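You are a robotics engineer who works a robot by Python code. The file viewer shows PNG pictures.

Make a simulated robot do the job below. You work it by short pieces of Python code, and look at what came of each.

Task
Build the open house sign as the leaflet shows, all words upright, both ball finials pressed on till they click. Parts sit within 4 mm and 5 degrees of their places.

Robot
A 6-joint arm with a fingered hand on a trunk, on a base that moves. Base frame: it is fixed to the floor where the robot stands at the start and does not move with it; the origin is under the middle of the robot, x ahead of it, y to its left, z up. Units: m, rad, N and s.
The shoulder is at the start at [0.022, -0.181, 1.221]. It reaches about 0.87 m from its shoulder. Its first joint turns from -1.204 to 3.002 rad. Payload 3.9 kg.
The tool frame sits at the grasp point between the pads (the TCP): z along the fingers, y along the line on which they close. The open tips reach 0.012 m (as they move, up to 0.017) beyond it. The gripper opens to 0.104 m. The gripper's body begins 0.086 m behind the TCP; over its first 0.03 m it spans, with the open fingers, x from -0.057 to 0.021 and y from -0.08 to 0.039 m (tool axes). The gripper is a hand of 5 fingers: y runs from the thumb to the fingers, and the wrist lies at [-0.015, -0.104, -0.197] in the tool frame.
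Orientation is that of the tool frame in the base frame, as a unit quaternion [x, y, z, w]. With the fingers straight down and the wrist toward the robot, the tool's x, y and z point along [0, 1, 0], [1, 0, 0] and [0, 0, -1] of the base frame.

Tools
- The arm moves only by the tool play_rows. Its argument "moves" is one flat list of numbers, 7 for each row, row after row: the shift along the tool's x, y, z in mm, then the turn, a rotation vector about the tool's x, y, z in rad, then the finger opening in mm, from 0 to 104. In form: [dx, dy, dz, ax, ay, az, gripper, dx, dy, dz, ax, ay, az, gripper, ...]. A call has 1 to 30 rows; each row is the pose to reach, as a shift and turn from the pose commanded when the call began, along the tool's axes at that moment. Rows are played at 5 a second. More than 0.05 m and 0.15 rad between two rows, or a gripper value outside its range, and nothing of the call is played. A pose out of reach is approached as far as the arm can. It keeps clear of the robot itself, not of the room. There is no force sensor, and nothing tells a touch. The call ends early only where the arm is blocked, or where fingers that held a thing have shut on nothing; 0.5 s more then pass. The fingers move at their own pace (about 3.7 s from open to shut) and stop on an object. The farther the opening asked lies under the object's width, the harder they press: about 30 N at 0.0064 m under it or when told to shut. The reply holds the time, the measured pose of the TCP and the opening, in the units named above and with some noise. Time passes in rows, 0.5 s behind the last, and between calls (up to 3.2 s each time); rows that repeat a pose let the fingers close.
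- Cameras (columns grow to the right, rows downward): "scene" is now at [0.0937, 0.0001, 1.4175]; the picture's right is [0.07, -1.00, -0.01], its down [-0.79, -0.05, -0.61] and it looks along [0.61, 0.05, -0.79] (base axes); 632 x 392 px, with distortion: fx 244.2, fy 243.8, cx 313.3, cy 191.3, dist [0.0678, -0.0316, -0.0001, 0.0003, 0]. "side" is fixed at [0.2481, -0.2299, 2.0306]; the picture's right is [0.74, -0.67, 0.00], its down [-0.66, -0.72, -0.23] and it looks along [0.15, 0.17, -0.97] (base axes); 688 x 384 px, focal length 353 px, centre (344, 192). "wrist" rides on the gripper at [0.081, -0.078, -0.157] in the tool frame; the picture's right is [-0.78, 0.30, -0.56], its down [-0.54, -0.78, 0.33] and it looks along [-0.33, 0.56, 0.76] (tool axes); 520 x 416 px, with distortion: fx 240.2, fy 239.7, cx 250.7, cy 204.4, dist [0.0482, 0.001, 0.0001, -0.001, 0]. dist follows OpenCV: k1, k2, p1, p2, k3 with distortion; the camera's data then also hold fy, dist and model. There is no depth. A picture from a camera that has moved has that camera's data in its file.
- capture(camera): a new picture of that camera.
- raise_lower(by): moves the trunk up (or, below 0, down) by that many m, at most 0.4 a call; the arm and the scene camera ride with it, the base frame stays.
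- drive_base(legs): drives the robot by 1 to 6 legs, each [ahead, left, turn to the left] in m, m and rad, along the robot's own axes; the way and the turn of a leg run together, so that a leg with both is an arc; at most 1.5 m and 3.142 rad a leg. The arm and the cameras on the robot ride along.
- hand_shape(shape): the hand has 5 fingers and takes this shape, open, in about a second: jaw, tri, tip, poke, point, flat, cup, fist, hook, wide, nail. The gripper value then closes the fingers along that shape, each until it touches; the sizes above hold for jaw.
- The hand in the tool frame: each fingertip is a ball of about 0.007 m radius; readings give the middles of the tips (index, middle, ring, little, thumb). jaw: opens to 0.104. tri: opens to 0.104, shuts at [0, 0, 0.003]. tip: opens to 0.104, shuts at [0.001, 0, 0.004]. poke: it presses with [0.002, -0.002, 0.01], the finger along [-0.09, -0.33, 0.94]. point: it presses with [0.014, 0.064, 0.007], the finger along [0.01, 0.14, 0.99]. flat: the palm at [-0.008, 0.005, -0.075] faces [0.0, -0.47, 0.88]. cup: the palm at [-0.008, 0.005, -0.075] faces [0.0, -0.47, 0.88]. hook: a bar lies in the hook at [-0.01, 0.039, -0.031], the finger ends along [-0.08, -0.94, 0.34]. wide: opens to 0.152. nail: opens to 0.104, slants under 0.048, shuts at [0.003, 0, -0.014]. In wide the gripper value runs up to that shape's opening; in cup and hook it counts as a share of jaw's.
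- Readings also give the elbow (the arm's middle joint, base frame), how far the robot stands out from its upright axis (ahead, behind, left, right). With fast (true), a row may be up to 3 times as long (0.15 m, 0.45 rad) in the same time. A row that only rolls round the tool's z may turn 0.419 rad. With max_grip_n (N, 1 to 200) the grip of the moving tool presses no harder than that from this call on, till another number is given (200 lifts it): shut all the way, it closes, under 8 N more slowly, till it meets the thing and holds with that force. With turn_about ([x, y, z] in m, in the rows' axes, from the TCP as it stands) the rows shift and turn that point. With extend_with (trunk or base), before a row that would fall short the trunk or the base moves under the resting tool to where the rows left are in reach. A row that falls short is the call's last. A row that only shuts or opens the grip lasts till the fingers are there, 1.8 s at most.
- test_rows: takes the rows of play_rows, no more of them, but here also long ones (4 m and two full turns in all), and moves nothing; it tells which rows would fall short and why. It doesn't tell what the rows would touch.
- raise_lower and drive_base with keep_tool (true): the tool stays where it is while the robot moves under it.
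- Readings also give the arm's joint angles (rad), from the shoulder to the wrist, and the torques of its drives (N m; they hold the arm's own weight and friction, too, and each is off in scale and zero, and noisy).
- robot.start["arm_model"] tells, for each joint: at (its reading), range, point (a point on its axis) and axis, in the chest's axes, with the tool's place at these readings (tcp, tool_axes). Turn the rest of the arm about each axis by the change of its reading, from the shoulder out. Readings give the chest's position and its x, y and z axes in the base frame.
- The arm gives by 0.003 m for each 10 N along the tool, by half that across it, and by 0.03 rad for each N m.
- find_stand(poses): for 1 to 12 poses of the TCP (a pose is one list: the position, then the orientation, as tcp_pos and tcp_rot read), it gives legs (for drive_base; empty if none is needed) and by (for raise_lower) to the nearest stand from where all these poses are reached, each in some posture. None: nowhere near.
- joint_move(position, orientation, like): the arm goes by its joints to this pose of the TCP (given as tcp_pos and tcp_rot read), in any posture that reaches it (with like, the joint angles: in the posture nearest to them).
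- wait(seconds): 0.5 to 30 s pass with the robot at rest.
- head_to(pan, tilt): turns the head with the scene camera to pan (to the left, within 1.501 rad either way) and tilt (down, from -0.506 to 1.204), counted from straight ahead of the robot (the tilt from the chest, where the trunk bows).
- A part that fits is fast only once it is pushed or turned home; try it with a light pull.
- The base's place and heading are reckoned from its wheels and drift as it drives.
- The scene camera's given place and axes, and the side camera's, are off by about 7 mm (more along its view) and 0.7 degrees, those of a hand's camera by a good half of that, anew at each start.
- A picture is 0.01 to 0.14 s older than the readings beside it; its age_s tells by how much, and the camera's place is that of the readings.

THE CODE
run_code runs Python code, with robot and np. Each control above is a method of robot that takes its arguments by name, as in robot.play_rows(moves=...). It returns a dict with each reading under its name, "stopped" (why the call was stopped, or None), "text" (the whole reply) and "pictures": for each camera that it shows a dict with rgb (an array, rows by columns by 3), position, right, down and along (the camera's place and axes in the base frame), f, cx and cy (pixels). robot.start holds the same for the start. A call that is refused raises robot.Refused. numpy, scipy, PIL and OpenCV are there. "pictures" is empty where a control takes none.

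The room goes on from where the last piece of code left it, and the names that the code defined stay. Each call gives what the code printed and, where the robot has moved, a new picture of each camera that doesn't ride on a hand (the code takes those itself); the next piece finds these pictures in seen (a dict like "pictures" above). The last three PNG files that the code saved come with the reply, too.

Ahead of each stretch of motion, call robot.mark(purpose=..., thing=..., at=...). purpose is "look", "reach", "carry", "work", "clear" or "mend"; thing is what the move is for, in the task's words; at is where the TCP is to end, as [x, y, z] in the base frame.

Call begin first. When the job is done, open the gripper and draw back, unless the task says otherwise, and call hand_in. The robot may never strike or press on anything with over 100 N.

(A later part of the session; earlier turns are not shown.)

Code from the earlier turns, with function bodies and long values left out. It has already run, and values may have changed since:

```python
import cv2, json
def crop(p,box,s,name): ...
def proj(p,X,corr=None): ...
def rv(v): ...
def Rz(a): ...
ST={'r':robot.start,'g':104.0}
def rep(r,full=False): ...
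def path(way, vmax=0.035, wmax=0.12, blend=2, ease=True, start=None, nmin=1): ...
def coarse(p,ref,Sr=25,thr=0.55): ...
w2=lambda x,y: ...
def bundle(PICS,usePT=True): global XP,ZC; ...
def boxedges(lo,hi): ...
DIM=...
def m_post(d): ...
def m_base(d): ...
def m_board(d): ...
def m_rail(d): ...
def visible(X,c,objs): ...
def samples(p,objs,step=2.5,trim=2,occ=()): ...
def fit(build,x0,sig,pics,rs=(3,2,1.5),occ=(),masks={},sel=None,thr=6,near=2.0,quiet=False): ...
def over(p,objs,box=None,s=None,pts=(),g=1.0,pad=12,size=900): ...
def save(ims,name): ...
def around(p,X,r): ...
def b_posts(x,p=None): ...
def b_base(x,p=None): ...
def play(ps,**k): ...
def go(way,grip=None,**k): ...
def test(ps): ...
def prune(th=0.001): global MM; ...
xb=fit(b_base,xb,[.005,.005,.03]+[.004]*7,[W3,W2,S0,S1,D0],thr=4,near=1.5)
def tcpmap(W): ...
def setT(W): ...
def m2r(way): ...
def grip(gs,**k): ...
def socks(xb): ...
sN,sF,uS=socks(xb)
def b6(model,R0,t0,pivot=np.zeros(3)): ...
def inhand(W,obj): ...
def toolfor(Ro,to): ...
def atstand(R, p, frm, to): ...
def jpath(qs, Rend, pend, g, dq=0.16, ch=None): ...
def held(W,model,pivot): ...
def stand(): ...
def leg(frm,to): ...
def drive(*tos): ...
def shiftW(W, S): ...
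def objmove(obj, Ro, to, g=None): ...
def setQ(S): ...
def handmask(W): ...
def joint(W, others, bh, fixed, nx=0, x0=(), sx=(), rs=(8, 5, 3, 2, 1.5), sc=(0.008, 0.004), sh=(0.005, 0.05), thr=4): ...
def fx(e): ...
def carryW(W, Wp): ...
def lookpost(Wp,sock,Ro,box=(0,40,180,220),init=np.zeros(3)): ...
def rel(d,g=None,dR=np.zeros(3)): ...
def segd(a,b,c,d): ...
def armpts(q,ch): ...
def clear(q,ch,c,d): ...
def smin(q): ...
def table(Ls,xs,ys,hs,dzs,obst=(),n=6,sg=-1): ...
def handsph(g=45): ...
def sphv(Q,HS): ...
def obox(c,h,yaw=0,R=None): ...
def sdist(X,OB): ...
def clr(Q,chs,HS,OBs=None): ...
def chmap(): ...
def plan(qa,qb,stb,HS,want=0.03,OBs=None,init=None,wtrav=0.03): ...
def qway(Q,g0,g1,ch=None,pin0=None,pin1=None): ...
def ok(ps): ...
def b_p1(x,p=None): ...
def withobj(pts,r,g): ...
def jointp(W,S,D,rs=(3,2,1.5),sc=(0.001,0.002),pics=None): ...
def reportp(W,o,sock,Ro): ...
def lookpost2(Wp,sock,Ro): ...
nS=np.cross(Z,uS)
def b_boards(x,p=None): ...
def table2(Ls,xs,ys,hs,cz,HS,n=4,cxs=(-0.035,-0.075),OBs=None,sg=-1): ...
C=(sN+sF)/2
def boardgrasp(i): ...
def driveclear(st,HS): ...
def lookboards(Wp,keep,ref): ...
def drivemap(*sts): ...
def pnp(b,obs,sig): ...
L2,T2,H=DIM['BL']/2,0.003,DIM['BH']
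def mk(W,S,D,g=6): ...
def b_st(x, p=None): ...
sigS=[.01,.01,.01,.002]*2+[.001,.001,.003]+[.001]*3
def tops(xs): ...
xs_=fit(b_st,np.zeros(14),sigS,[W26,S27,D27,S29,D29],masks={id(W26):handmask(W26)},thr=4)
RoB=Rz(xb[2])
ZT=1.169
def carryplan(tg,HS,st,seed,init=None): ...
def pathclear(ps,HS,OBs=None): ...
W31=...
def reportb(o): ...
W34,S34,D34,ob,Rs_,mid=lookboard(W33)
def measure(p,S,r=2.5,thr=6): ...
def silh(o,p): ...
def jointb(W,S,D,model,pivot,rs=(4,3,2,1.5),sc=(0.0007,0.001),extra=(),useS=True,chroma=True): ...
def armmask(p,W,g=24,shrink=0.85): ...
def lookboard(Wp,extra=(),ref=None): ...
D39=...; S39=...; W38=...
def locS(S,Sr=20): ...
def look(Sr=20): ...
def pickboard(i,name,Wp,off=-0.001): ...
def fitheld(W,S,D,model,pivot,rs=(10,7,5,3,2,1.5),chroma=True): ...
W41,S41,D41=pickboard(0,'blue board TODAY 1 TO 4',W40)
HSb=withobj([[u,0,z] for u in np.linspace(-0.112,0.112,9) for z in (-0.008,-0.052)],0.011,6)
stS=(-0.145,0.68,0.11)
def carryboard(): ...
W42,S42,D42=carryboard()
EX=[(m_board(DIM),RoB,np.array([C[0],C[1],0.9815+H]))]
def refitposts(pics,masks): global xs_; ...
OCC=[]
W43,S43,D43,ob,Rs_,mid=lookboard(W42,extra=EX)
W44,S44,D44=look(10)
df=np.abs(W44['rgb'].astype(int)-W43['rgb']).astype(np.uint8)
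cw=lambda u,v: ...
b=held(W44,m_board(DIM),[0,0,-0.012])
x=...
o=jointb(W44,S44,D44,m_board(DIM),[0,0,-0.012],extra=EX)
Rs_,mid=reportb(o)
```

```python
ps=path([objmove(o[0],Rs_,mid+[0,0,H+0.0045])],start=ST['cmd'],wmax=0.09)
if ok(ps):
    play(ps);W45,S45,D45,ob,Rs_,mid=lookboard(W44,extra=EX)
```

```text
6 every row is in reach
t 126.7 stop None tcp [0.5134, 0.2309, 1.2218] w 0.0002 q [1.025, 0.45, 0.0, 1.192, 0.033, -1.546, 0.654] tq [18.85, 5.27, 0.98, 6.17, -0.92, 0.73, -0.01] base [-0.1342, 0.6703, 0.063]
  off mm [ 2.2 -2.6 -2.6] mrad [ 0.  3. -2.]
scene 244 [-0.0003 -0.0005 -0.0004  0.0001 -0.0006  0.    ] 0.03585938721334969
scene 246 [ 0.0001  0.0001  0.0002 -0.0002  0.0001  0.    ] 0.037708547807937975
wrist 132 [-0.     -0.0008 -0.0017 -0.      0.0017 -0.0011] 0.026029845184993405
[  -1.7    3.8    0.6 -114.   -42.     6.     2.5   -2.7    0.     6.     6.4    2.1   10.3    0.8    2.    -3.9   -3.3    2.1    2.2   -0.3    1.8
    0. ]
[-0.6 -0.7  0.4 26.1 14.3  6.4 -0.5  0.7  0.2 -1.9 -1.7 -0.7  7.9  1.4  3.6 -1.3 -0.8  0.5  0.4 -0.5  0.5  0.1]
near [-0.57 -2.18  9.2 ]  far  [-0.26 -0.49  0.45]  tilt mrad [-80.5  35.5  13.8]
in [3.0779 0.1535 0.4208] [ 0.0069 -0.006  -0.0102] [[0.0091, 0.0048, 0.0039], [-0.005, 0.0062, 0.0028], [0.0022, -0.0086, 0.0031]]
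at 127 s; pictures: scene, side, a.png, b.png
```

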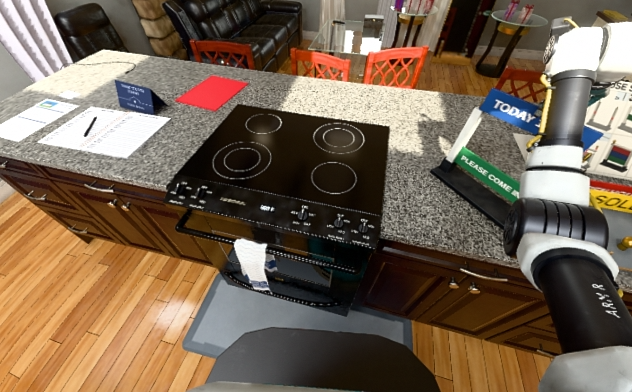

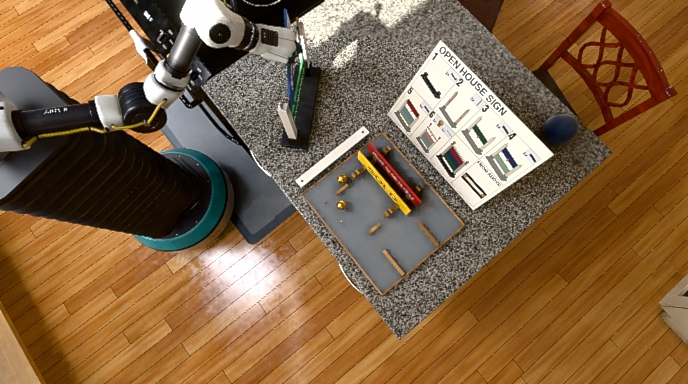

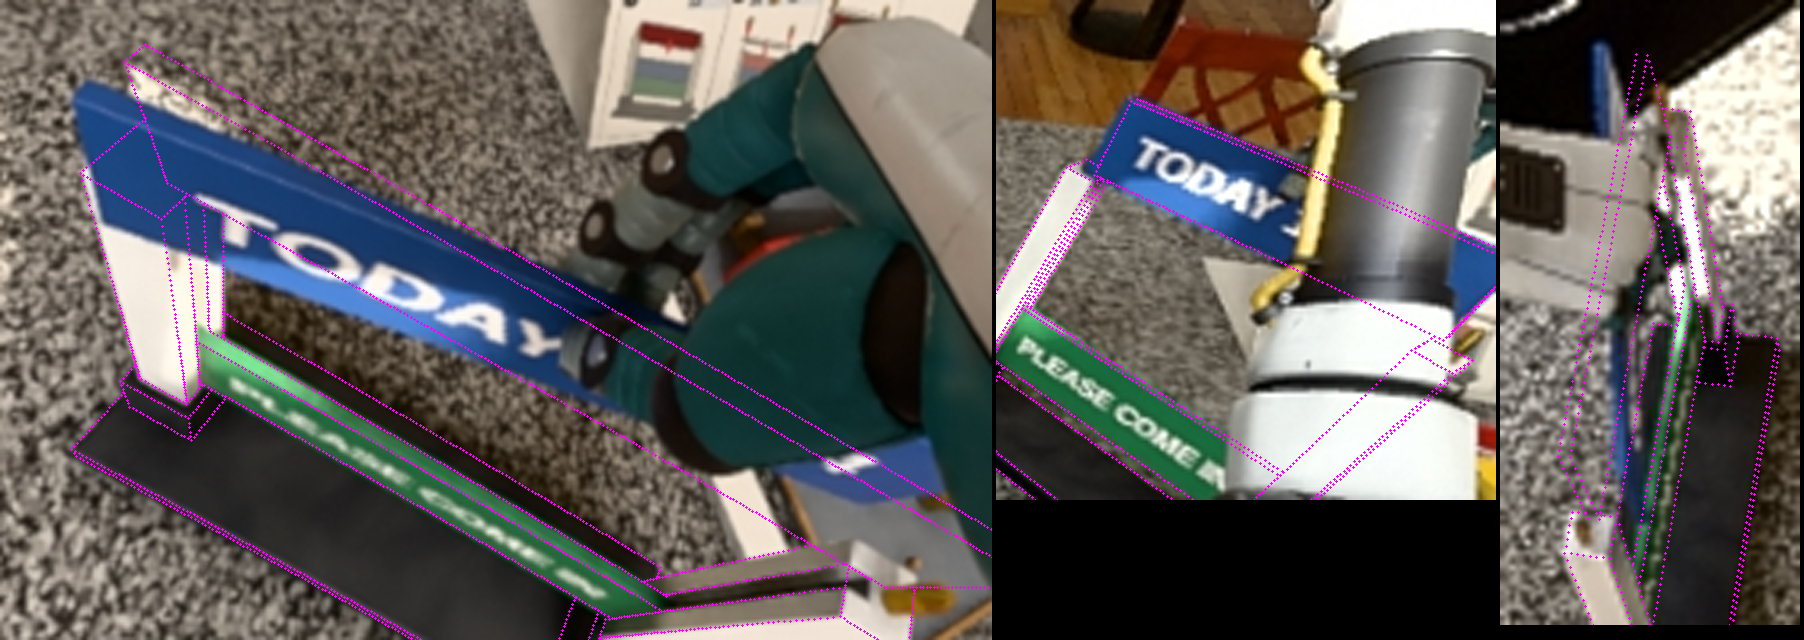

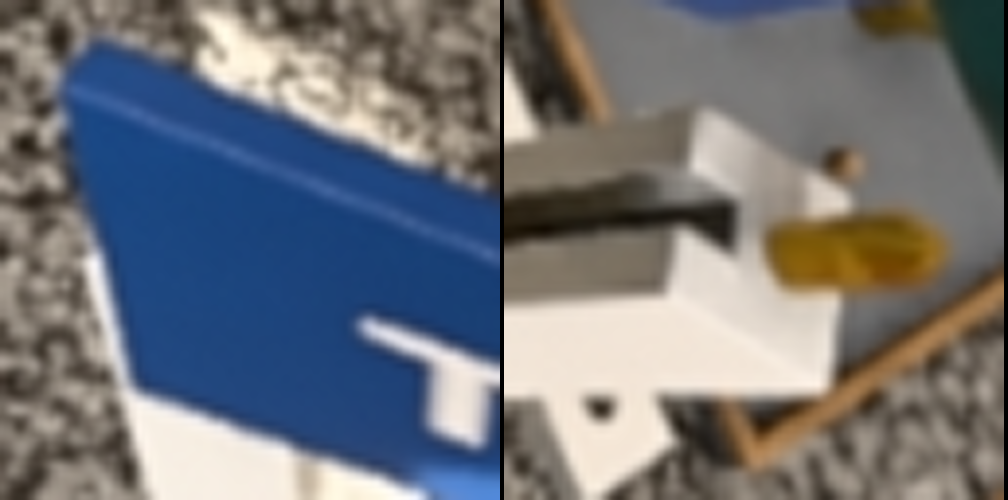

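```python
def colmask(p,col):
    f=p['rgb'].astype(float);r,g,b_=f[...,0],f[...,1],f[...,2]
    return {'blue':(b_>1.25*g)&(b_>r+30),'red':(r>2.2*g)&(r>g+50)}[col]
def findyaw(W,col):
    m=colmask(W,col);R,t=tcpmap(W);roi=np.zeros_like(m);roi[120:290,60:225]=True;best=[]
    P=np.array([[a,b_,c] for a in (0,L2) for b_ in (-T2,T2) for c in (0,-H)])
    for yw in np.arange(-0.35,0.4,0.01):
        Ri=rv([-3.1,0,-0.34]);Ri=rv([-3.0664,0,-0.34])@Rz(yw);ti=np.array([0.003-0.018*yw,-0.001,-0.01])
        M=np.zeros(m.shape,np.uint8);cv2.fillConvexPoly(M,cv2.convexHull(proj(W,(P@Ri.T+ti)@R.T+t).astype(np.int32)),1);M=M>0
        best.append(((M&m&roi).sum()/((M|m)&roi).sum(),yw,Ri,ti))
    s,yw,Ri,ti=max(best,key=lambda a:a[0]);ST['in']=(Ri,ti);print('yaw in hand %.2f iou %.2f'%(yw,s))
def lookboard(Wp,extra=(),col=None,ref=None):
    W,S,D=look(10);carryW(W,Wp);coarse(W,ref or W31,10)
    if col: findyaw(W,col)
    jointb(W,S,D,m_board(DIM),[0,0,-0.012],extra=extra,rs=(6,4,3),sc=(0.0002,0.0003))
    o=jointb(W,S,D,m_board(DIM),[0,0,-0.012],extra=extra,rs=(3,2,1.5));Rg_,mid=reportb(o);tp=tops(xs_);print('IN',ST['in'][0][:,0],ST['in'][1],[ST['r']['fingertips'][i] for i in (0,1,4,2)])
    save([over(W,o,(60,150,370,350),s=3.2),over(S,o,around(S,mid,70),size=500),over(D,o,(265,0,325,125),s=5)],'a.png')
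    if ST['r']['tcp_pos'][2]>1.2: save([over(W,[],around(W,tp[1],32),size=500),over(W,[],around(W,tp[0],32),size=500)],'b.png')
    return W,S,D,o[0],Rg_,mid
W45,S45,D45,ob,Rs_,mid=lookboard(W44,extra=EX,col='blue')
for k in range(3):
    rep(robot.wait(seconds=1.0));W45,S45,D45,ob,Rs_,mid=lookboard(W45,extra=EX,col='blue')
```

```text
scene 242 [ 0.      0.0001  0.0002 -0.0003 -0.0002  0.0004] 0.037396978926906854
scene 244 [-0.     -0.0001 -0.0002  0.0001 -0.0001 -0.0002] 0.038054670654474876
wrist 132 [-0.     -0.0008 -0.0017 -0.0001  0.0017 -0.0011] 0.026135276128229634
yaw in hand 0.06 iou 0.77
[  1.4   1.8   0.6  11.8 -50.4  21.8   0.5  -0.5   0.    0.3   0.9   0.5   4.6  -1.    3.3   1.1  -1.    0.5   0.1   0.2   2.1   0.1]
[ 0.3  0.  -0.6  1.3  3.  -0.8  0.1 -0.   0.2 -0.   0.2  0.6  4.8 -0.6  2.3  0.2 -0.6  0.2  0.1 -0.2  0.3  0.1]
near [  5.35 -26.2   -1.44]  far  [-0.15 21.39  9.58]  tilt mrad [-31.7 -50.5 204. ]
IN [ 0.9811 -0.085   0.1741] [ 0.0039 -0.0013 -0.0095] [[0.0091, 0.0048, 0.0039], [-0.005, 0.0062, 0.0028], [0.0022, -0.0086, 0.0031], [-0.025, -0.0059, -0.065]]
t 127.7 stop None tcp [0.5133, 0.2309, 1.222] w 0.0002 q [1.025, 0.45, 0.0, 1.192, 0.033, -1.548, 0.656] tq [19.41, 4.92, 0.93, 6.05, -0.98, 0.82, -0.06] base [-0.1342, 0.6703, 0.063]
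scene 242 [ 0.0001  0.0002  0.0002 -0.0004 -0.0002  0.0004] 0.03855415688870778
scene 242 [-0.     -0.0002 -0.0001  0.0001 -0.0001 -0.0001] 0.037422588901691256
wrist 128 [-0.0008  0.0006 -0.0001  0.0008  0.0004  0.0013] 0.02447208660079525
yaw in hand 0.22 iou 0.79
[  1.8   1.1   0.6  42.3 -17.9  31.6   0.3  -0.4   0.    0.2   0.3   0.1   3.1  -0.3   3.1   0.3  -1.    0.6   0.3   0.1   1.2   0. ]
[ 0.2  0.1 -0.4  0.2  1.8 -0.6  0.  -0.   0.2 -0.2  0.1  0.8  3.9 -0.7  1.9  1.2 -0.6  0.1  0.1 -0.2  0.3  0.1]
near [  7.79 -44.15  -2.12]  far  [-9.31 41.63 10.01]  tilt mrad [  6.7 -51.6 371.8]
IN [ 0.9558 -0.2505  0.154 ] [ 0.0008 -0.0001 -0.0097] [[0.0105, 0.0037, 0.0035], [-0.0082, 0.0081, 0.0039], [-0.0021, -0.0083, 0.0026], [-0.025, -0.0059, -0.065]]
t 128.7 stop None tcp [0.5133, 0.231, 1.222] w 0.0002 q [1.025, 0.45, 0.0, 1.192, 0.033, -1.548, 0.656] tq [19.39, 4.79, 1.09, 6.05, -1.04, 0.77, -0.07] base [-0.1342, 0.6703, 0.063]
scene 240 [-0.      0.0001  0.0001 -0.0003 -0.0002  0.0004] 0.03657190763043161
scene 244 [-0.     -0.0001 -0.0002  0.0001 -0.0001 -0.0001] 0.03732706318164958
wrist 131 [-0.0003  0.0005 -0.0003  0.0001  0.0003  0.0009] 0.025288869728512964
yaw in hand 0.12 iou 0.81
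[ 0.2 -0.8 -0.1 27.8 33.6  7.2  1.3 -1.2 -0.   2.1  3.   0.4  4.9  0.9  4.  -0.7 -1.4  1.   0.8  0.1  1.1  0.1]
[ 0.1  0.1 -0.2 -0.9  1.9 -1.1  0.1  0.1  0.2 -0.2 -0.   0.5  5.4  1.3  3.  -0.7 -0.8  0.5  0.4 -0.2  0.2  0.1]
near [ -0.2  -29.37   2.61]  far  [-7.11 28.1   4.5 ]  tilt mrad [ 39.   -3.9 247.2]
IN [ 0.969  -0.1313  0.2094] [ 0.0005  0.0002 -0.0097] [[0.0054, 0.0052, 0.0045], [-0.0071, 0.007, 0.0046], [-0.0009, -0.0093, 0.002], [-0.025, -0.0059, -0.065]]
t 129.7 stop None tcp [0.5133, 0.231, 1.222] w 0.0002 q [1.025, 0.45, 0.0, 1.192, 0.033, -1.548, 0.656] tq [19.34, 5.02, 1.05, 6.07, -0.99, 0.78, -0.06] base [-0.1342, 0.6703, 0.063]
scene 243 [ 0.      0.0001  0.0001 -0.0002 -0.0002  0.0004] 0.039492922448829404
scene 244 [-0.     -0.0001 -0.0001  0.     -0.0001 -0.0001] 0.03866534527094245
wrist 129 [-0.0014  0.0011 -0.0002  0.003   0.0014  0.0015] 0.025648738808243365
yaw in hand 0.03 iou 0.82
[ 0.5  0.7  0.1 22.9  3.5 -4.   0.5 -0.5 -0.   0.3  1.   0.5  3.8 -0.2  4.6  0.6 -0.3  0.6  0.   0.1  1.6  0. ]
[ 0.2  0.  -0.3 -0.8  1.6 -0.9  0.1  0.   0.1 -0.3  0.2  0.7  4.6  0.1  3.4  0.7 -0.2  0.2 -0.1 -0.3  0.4  0.1]
near [  1.41 -17.46   1.68]  far  [-1.43 16.77  6.54]  tilt mrad [ 11.8 -20.3 146.7]
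IN [ 0.9783 -0.0301  0.2048] [ 0.0033 -0.0008 -0.0096] [[0.01, 0.0058, 0.0038], [-0.0075, 0.006, 0.0034], [0.0023, -0.0086, 0.0031], [-0.025, -0.0059, -0.065]]
at 130 s; pictures: scene, side, a.png, b.png
```

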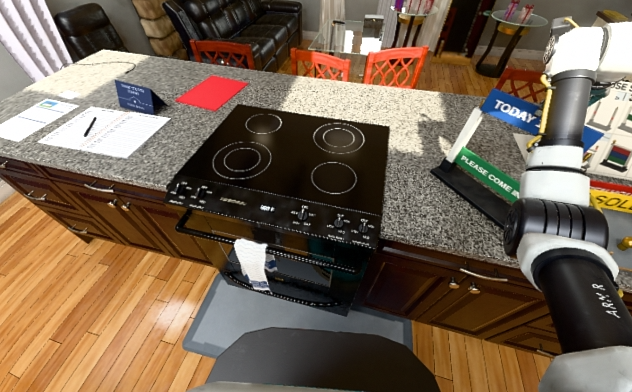

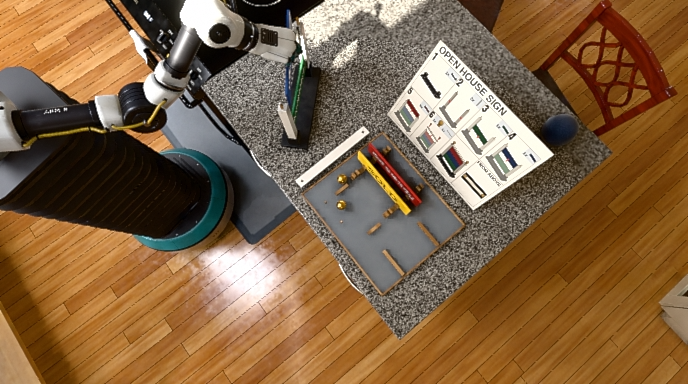

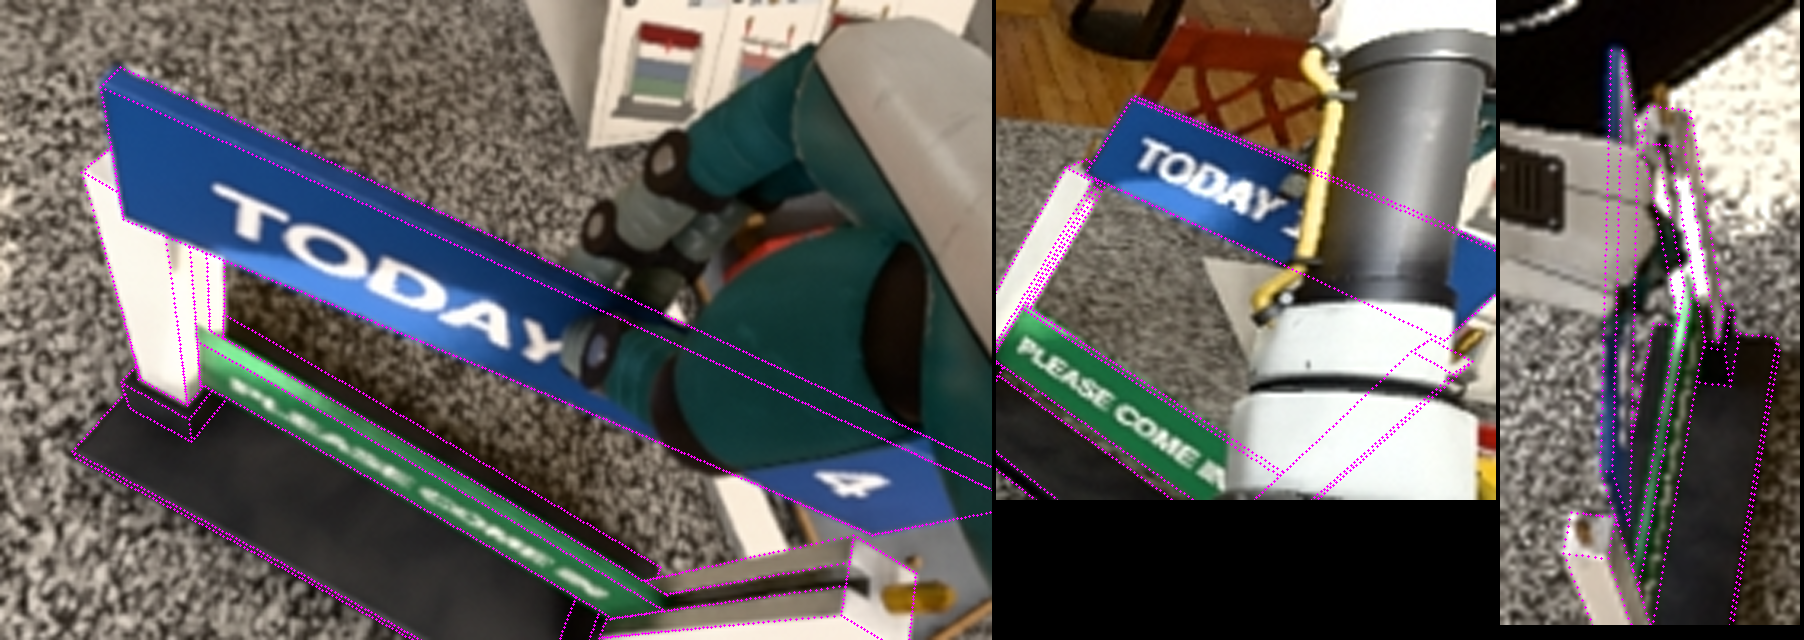

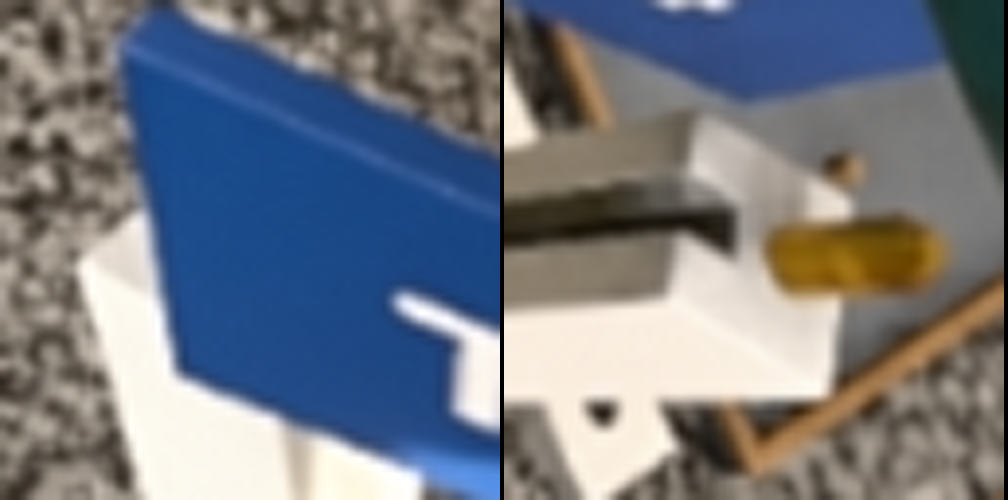

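```python
w=objmove(ob,Rz(-0.03)@Rs_,mid+[0,0,H+0.008])
go([w],nmin=4,grip=12)
W46,S46,D46,ob,Rs_,mid=lookboard(W45,extra=EX,col='blue')
for k in range(2):
    rep(robot.wait(seconds=1.0));W46,S46,D46,ob,Rs_,mid=lookboard(W46,extra=EX,col='blue')
```

```text
t 130.9 stop None tcp [0.5114, 0.2318, 1.227] w 0.0005 q [1.054, 0.393, 0.0, 1.147, -0.147, -1.576, 0.782] tq [20.06, 4.06, 0.9, 5.79, -1.12, 0.79, -0.11] base [-0.1341, 0.6703, 0.063]
  off mm [ 0.4 -3.1 -1.3] mrad [ 6.  3. -1.]
scene 222 [ 0.      0.0002 -0.0002 -0.     -0.0001  0.0004] 0.04002150964456064
scene 228 [-0.     -0.      0.0001 -0.0001 -0.0001 -0.0001] 0.03822397127883903
wrist 133 [-0.0002  0.0003  0.0011 -0.0021 -0.0011  0.0024] 0.03246034553571775
yaw in hand 0.02 iou 0.83
[  0.5   0.5  -0.8  15.4 -15.5   1.7   0.3  -0.6  -0.1   0.4   0.5   1.7   5.7  -1.4   6.2   3.6  -0.9   0.8   0.6  -0.2   1.2  -0. ]
[-0.2 -0.1  0.2  0.3 -0.6  0.6  0.   0.1  0.1 -0.4 -0.   0.1  5.5 -0.3  2.7  1.   0.2  0.3 -0.1 -0.3  0.4  0.1]
near [-0.83  3.44  6.41]  far  [-1.29 -3.62  8.87]  tilt mrad [-13.6 -10.9 -25.7]
IN [ 0.9803 -0.0269  0.1958] [ 0.0027 -0.0012 -0.0094] [[0.0091, 0.0065, 0.0035], [-0.0095, 0.0061, 0.0044], [0.0006, -0.0096, 0.004], [-0.025, -0.0059, -0.065]]
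t 131.9 stop None tcp [0.5116, 0.2319, 1.2272] w 0.0005 q [1.054, 0.393, 0.0, 1.147, -0.147, -1.576, 0.78] tq [19.66, 4.38, 1.09, 6.12, -1.08, 0.75, -0.07] base [-0.1342, 0.6703, 0.063]
scene 221 [ 0.0001 -0.     -0.0001  0.     -0.0002  0.0003] 0.03966205136117651
scene 227 [-0.0001 -0.0001  0.0001 -0.0001 -0.0001 -0.0001] 0.03810304209977744
wrist 134 [-0.0004  0.0007 -0.0001 -0.0001  0.0013  0.0015] 0.033630205703005345
yaw in hand 0.03 iou 0.83
[  0.3   0.5  -0.6  11.4 -31.6   6.7   0.4  -0.8  -0.1   0.6   0.7   1.9   5.8  -0.7   5.9   3.4  -1.3   1.    0.7  -0.2   1.1  -0. ]
[-0.3 -0.1  0.3  0.7 -1.3  1.  -0.   0.1 -0.  -0.4 -0.2 -0.   5.2  0.2  3.4  1.  -0.1  0.5  0.1 -0.3  0.3  0.1]
near [-0.69  0.82  5.43]  far  [-1.01 -2.04 10.28]  tilt mrad [-28.  -20.9  -9.1]
IN [ 0.982  -0.0414  0.1841] [ 0.0023 -0.0015 -0.0097] [[0.0091, 0.0065, 0.0035], [-0.0082, 0.007, 0.0039], [0.0006, -0.0096, 0.004], [-0.025, -0.0059, -0.065]]
t 132.9 stop None tcp [0.5115, 0.2318, 1.2272] w 0.0006 q [1.054, 0.393, 0.0, 1.147, -0.147, -1.576, 0.78] tq [19.78, 4.27, 1.01, 6.02, -1.09, 0.76, -0.07] base [-0.1342, 0.6703, 0.063]
scene 222 [ 0.      0.     -0.0002  0.0001 -0.0002  0.0004] 0.03988337901550665
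scene 228 [-0.     -0.      0.0001 -0.0001 -0.0001 -0.0001] 0.03650971585190632
wrist 134 [-0.0003  0.0007  0.0001 -0.0003  0.0008  0.0016] 0.032929127052857686
yaw in hand 0.02 iou 0.83
[ 0.2 -0.1 -0.7  1.  -9.8 -0.4  0.4 -1.  -0.1  1.2  0.8  1.4  4.9 -0.4  5.9  2.3 -1.   0.9  0.6 -0.2  1.3 -0. ]
[-0.2 -0.   0.2 -0.5 -0.9  0.6 -0.   0.2  0.1 -0.5 -0.2  0.5  5.2 -0.4  2.9  0.9  0.3  0.2 -0.3 -0.3  0.3  0.1]
near [-2.06  2.71  8.23]  far  [-2.52 -4.49  7.33]  tilt mrad [-22.6   3.4 -26.6]
IN [ 0.9775 -0.0257  0.2092] [ 0.0024 -0.001  -0.0095] [[0.0091, 0.0065, 0.0035], [-0.0087, 0.0069, 0.0038], [0.0006, -0.0096, 0.004], [-0.025, -0.0059, -0.065]]
at 133 s; pictures: scene, side, a.png, b.png
```

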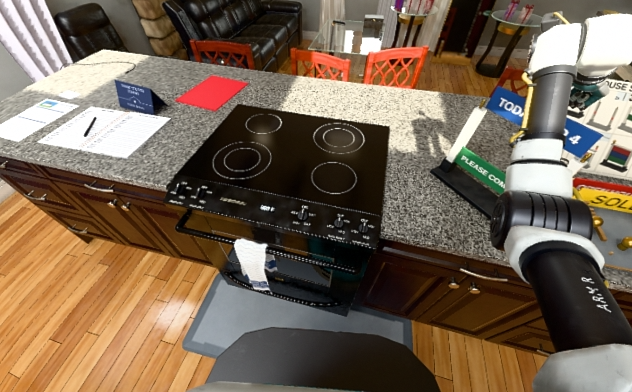

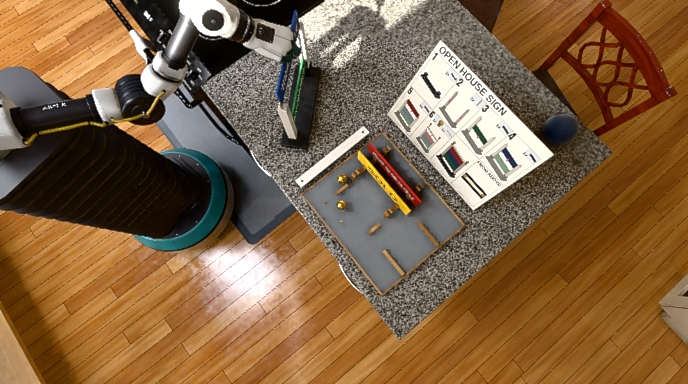

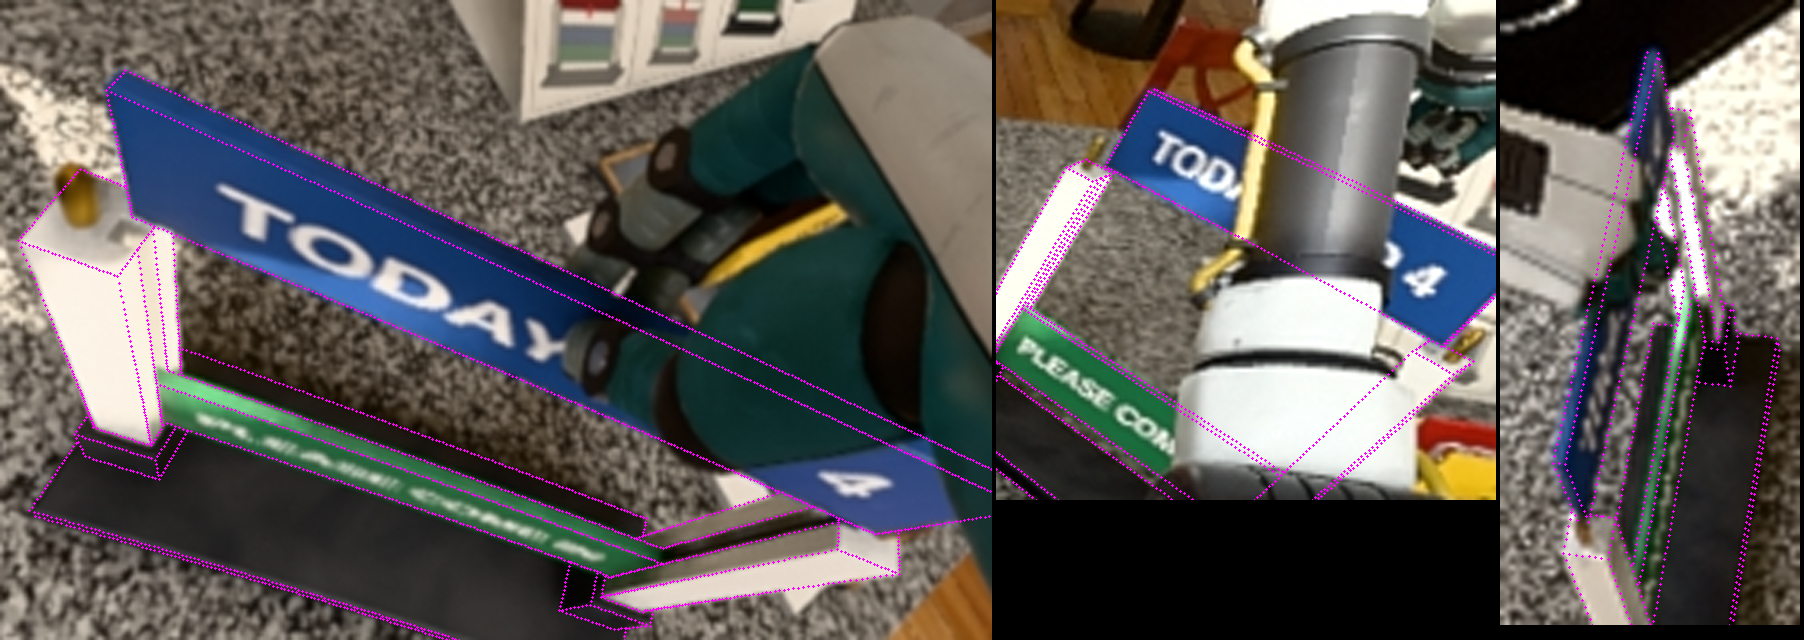

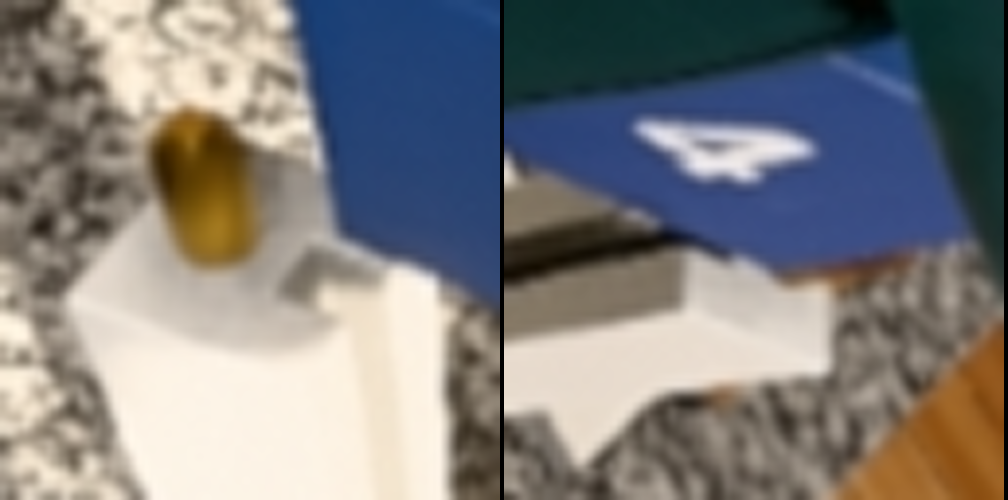

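```python
go([objmove(ob,Rs_,mid+[0,0,H+0.0025])],nmin=3)
W47,S47,D47,ob,Rs_,mid=lookboard(W46,extra=EX)
```

```text
t 134.0 stop None tcp [0.5148, 0.2333, 1.2211] w 0.0007 q [1.054, 0.4, 0.0, 1.134, -0.112, -1.567, 0.761] tq [19.33, 3.74, 0.99, 6.32, -1.14, 0.77, -0.06] base [-0.1342, 0.6703, 0.063]
  off mm [ 1.9 -2.7 -1.9] mrad [1. 1. 0.]
scene 226 [-0.     -0.      0.0002  0.     -0.0002  0.0006] 0.04112293713976101
scene 230 [ 0.      0.     -0.0001 -0.0001  0.     -0.0002] 0.03613628334414898
wrist 143 [0.0001 0.0009 0.0012 0.0004 0.0021 0.0021] 0.03481328139746154
[-0.   0.2  0.2 -1.2 -0.9  0.7  0.6 -1.  -0.2  1.1  1.6  2.   6.  -0.6  6.6  2.6 -0.9  0.9  0.5 -0.1  1.3 -0. ]
[-0.2  0.   0.3  0.2 -0.9  0.6 -0.1  0.3 -0.  -0.8 -0.6  0.   5.8  0.2  5.9  1.9  0.1  0.4 -0.1 -0.3  0.3  0.1]
near [ 0.21 -0.21  2.41]  far  [-0.25  0.47  2.27]  tilt mrad [-6.4 -0.1  4.2]
IN [ 0.9777 -0.027   0.2085] [ 0.0024 -0.0014 -0.01  ] [[0.0091, 0.0065, 0.0035], [-0.0087, 0.0069, 0.0038], [0.0006, -0.0096, 0.004], [-0.025, -0.0059, -0.065]]
at 134 s; pictures: scene, side, a.png, b.png
```

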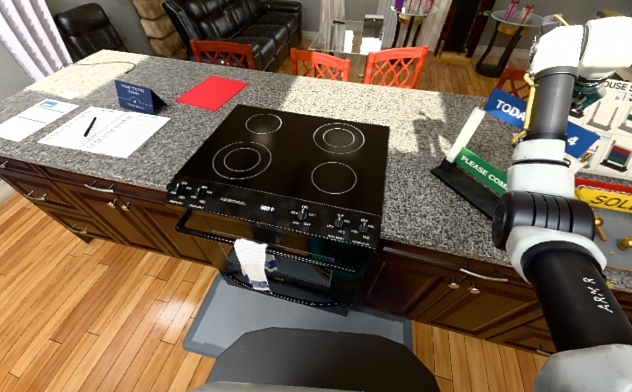

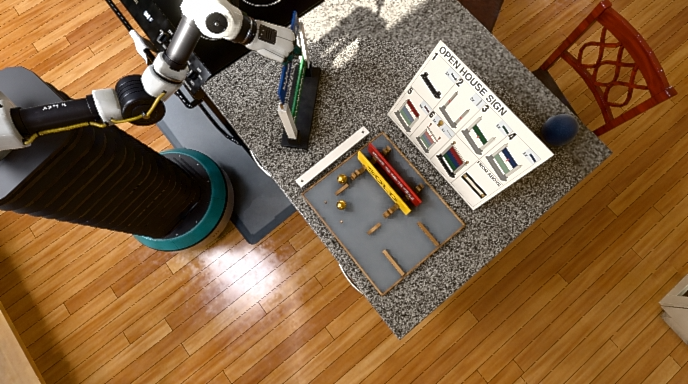

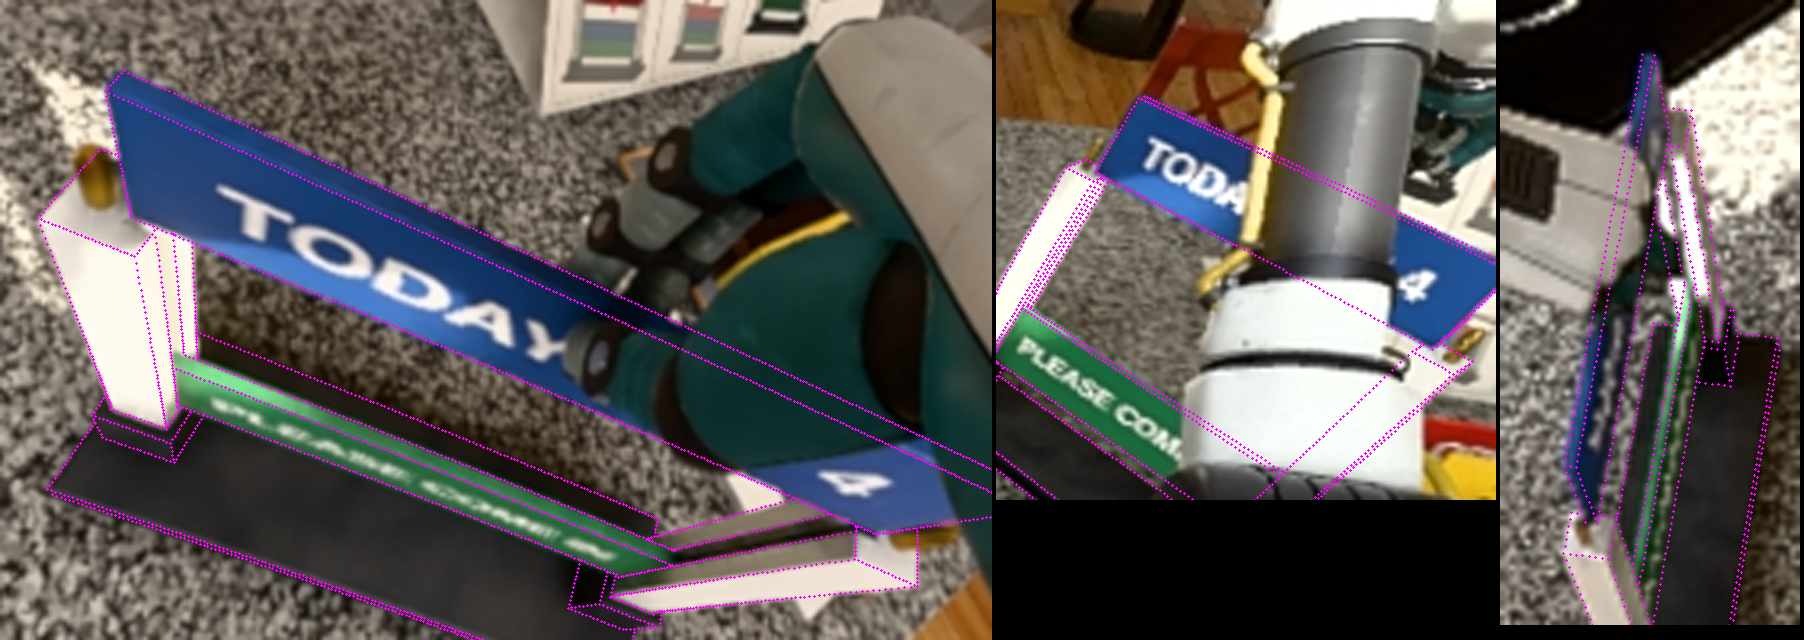

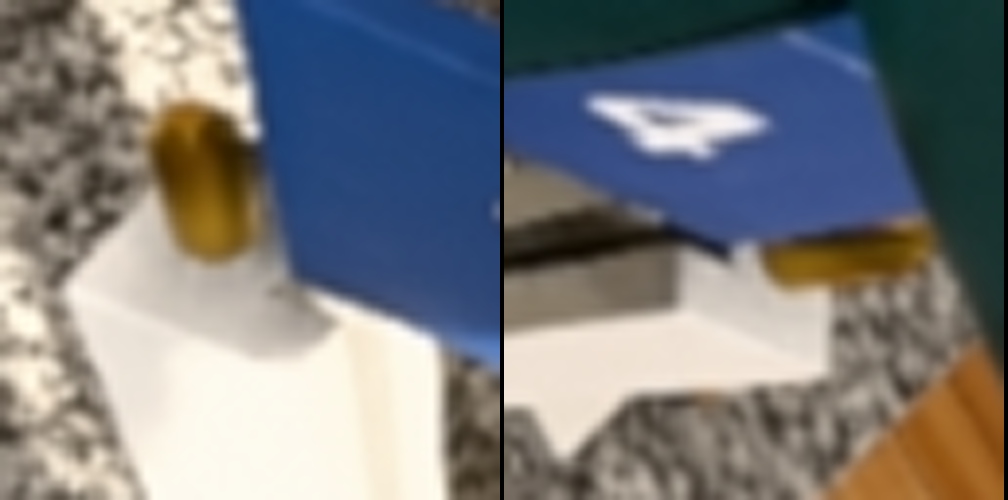

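```python
go([rel([0,0,-0.0065],dR=[0,0,-0.002])],vmax=0.003,blend=0)
W48,S48,D48,ob,Rs_,mid=lookboard(W47,extra=EX)
```

```text
t 135.1 stop None tcp [0.5139, 0.232, 1.2141] w 0.001 q [1.038, 0.401, 0.0, 1.14, -0.106, -1.559, 0.768] tq [19.63, 4.82, 0.98, 5.87, -1.06, 0.83, -0.06] base [-0.1342, 0.6703, 0.063]
  off mm [ 1.  -4.  -2.4] mrad [1. 1. 2.]
scene 231 [-0.      0.0001 -0.     -0.0001 -0.0002  0.0003] 0.03974873513552524
scene 237 [ 0.      0.     -0.     -0.0001  0.     -0.0002] 0.03927158342106907
wrist 139 [-0.0013  0.0009 -0.0006  0.0001  0.0013  0.0018] 0.031293965018818426
[ 0.2 -0.3 -0.4 -5.2 12.4  7.1  0.7 -0.7 -0.4  0.6  1.8  1.1  8.2  0.1  6.1  2.  -0.9  0.6  0.4 -0.1  1.3 -0. ]
[-0.2  0.1  0.4 -1.4 -0.6  0.  -0.1  0.3 -0.1 -0.9 -0.6  0.1  8.1  0.8  5.4  1.9 -0.2  0.2 -0.1 -0.3  0.3  0.1]
near [-1.2  -0.88 -2.67]  far  [-1.58  0.69 -6.16]  tilt mrad [-4.8 13.9 10.5]
IN [ 0.9746 -0.0348  0.221 ] [ 0.0024 -0.0012 -0.01  ] [[0.0091, 0.0065, 0.0035], [-0.009, 0.0069, 0.003], [-0.0007, -0.0099, 0.0034], [-0.025, -0.0059, -0.065]]
at 135 s; pictures: scene, side, a.png, b.png
```

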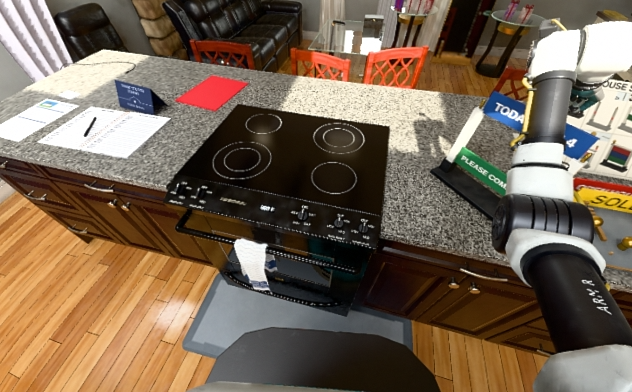

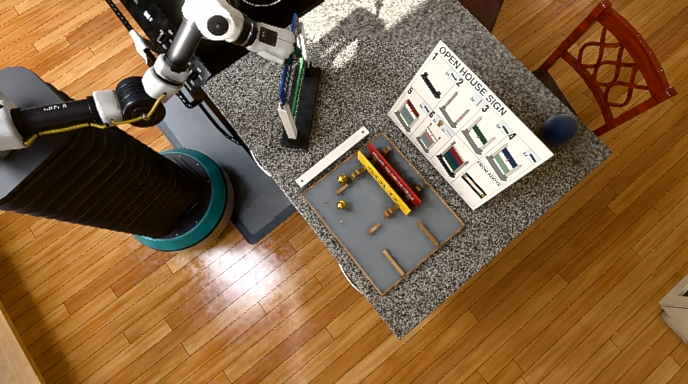

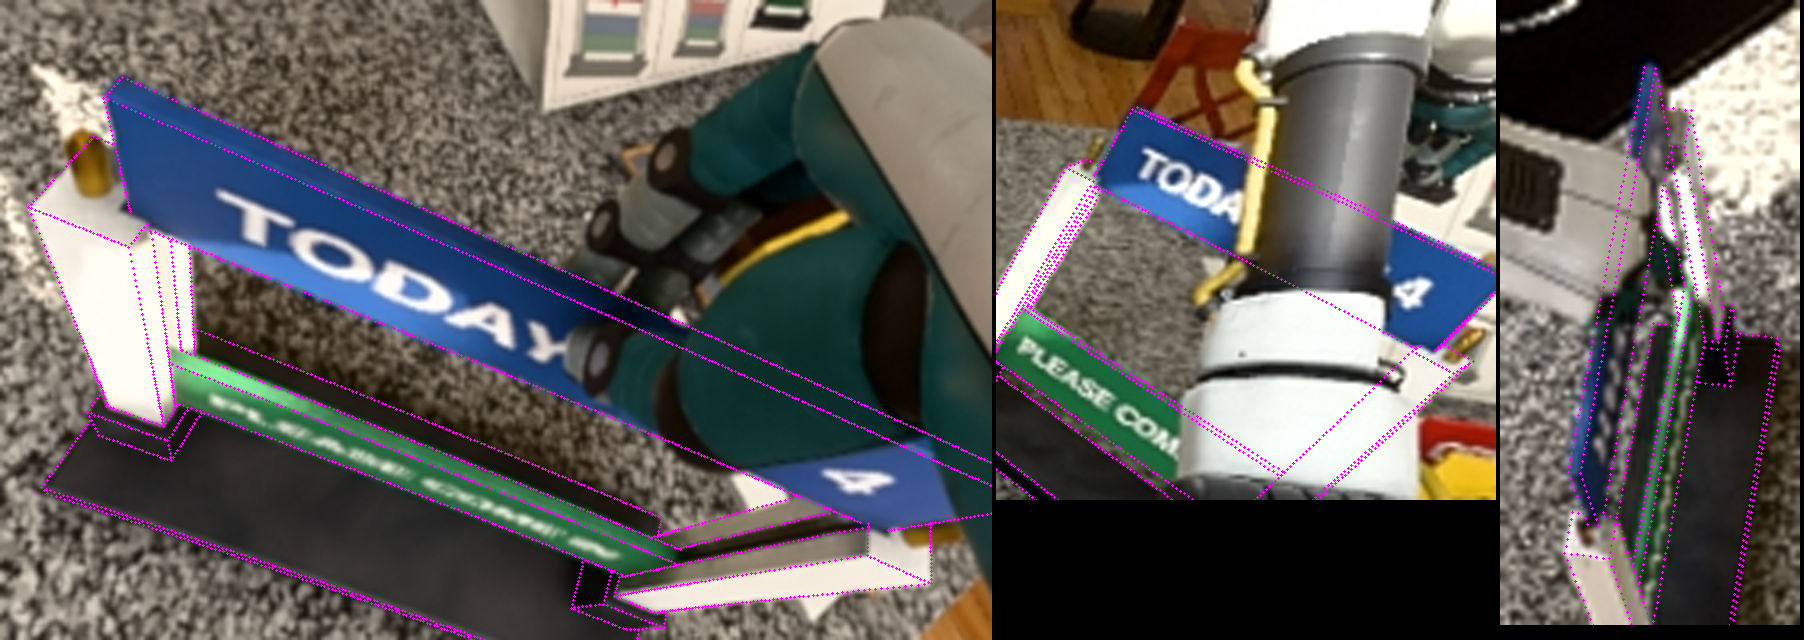

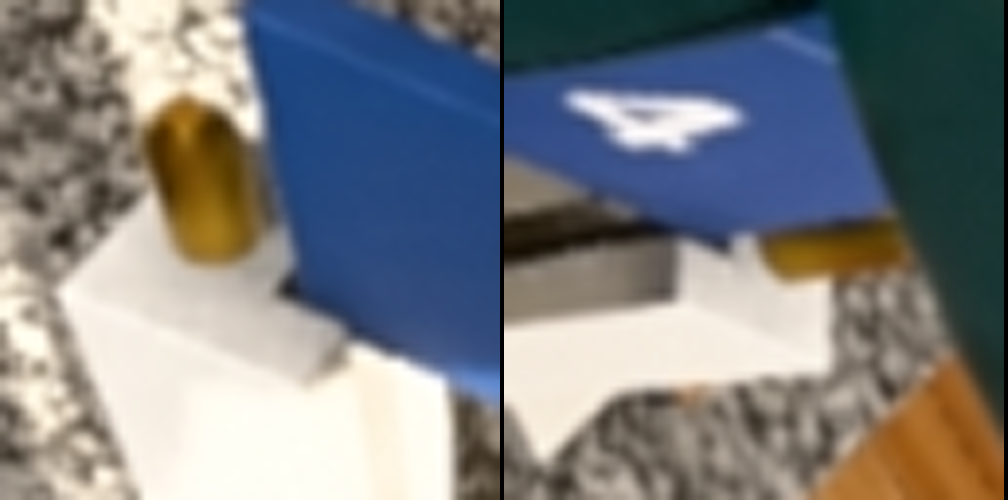

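```python
go([rel(0.0008*uS+[0,0,-0.009],dR=-0.006*nS+[0,0,-0.003])],vmax=0.004,blend=0)
W49,S49,D49,ob,Rs_,mid=lookboard(W48,extra=EX)
zs=[(ob[2]+ob[1]@[s*L2,0,-H])[2]-mid[2] for s in (-1,1)]
if max(zs)<-0.008:
    dz=(0.9815+H+0.0005)-(mid[2]+np.mean(zs));print(dz)
    go([rel([0,0,dz])],vmax=0.012)
    W50,S50,D50,ob,Rs_,mid=lookboard(W49,extra=EX)
```

```text
t 136.1 stop None tcp [0.5142, 0.2337, 1.2048] w 0.001 q [1.023, 0.4, 0.0, 1.138, -0.106, -1.55, 0.787] tq [19.36, 4.3, 0.94, 6.41, -1.05, 0.83, -0.06] base [-0.1342, 0.6703, 0.063]
  off mm [ 0.7 -2.8 -2.7] mrad [ 7.  5. -4.]
scene 224 [ 0.0001  0.     -0.0001 -0.     -0.0001  0.0003] 0.039631890767864775
scene 235 [ 0.0001 -0.0001 -0.     -0.0001 -0.0001 -0.0001] 0.03917254989146102
wrist 139 [ 0.0007  0.0012 -0.0004  0.0008 -0.0016  0.0015] 0.031131076232256305
[ 0.4  0.  -0.3  3.2 -3.8  4.6  0.6 -0.7 -0.4  0.6  1.1  0.6  5.1  0.3  6.2  1.2 -0.8  0.8  0.4 -0.   1.5 -0. ]
[-0.2 -0.   0.3  0.4 -2.4  1.  -0.   0.2 -0.1 -0.9 -0.3  0.5  5.4  0.8  6.   0.9  0.   0.3 -0.2 -0.3  0.4  0.1]
near [  0.71  -0.11 -13.32]  far  [  0.59   1.08 -13.96]  tilt mrad [1.  2.  5.9]
IN [ 0.976  -0.04    0.2139] [ 0.0025 -0.0011 -0.0099] [[0.0091, 0.0065, 0.0035], [-0.009, 0.0069, 0.003], [-0.0007, -0.0099, 0.0034], [-0.025, -0.0059, -0.065]]
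-0.11366230468960659
t 138.8 stop None tcp [0.5154, 0.2338, 1.0933] w 0.001 q [0.817, 0.389, 0.0, 1.119, -0.093, -1.347, 0.883] tq [17.08, 5.94, 0.97, 5.97, -0.96, 0.45, -0.07] base [-0.1342, 0.6703, 0.063]
  off mm [ 1.9 -2.7 -0.6] mrad [ 5.  4. -4.]
scene 201 [-0.0002 -0.0005  0.0002  0.     -0.0008  0.0002] 0.035340495382556014
scene 204 [ 0.0001  0.0004  0.0004 -0.0004  0.0003 -0.    ] 0.03493513479376986
wrist 77 [-0.0004  0.0004  0.0008 -0.0006  0.0006  0.0007] 0.025027627824677268
[ 0.8 -1.  -1.8 -3.1  2.3 -3.1  0.1 -0.4  0.6 -0.1 -0.5  0.5  4.4  3.1  4.1  8.5 -1.3  0.6  0.7  0.   2.   0.1]
[  0.   -0.    0.5  -6.8 -10.1   5.   -0.7   0.   -0.2  -0.4  -2.5   0.1   2.4   1.7   2.9   6.7  -0.2   0.1  -0.1  -0.3   0.2  -0. ]
near [   0.86   -1.74 -126.22]  far  [  -0.3    -0.22 -126.18]  tilt mrad [-16.2  -0.9   7.4]
IN [ 0.9759 -0.0419  0.2141] [ 0.0023  0.     -0.0086] [[0.0091, 0.0065, 0.0035], [-0.009, 0.0069, 0.003], [-0.0007, -0.0099, 0.0034], [-0.025, -0.0059, -0.065]]
at 139 s; pictures: scene, side, b.png, a.png
```

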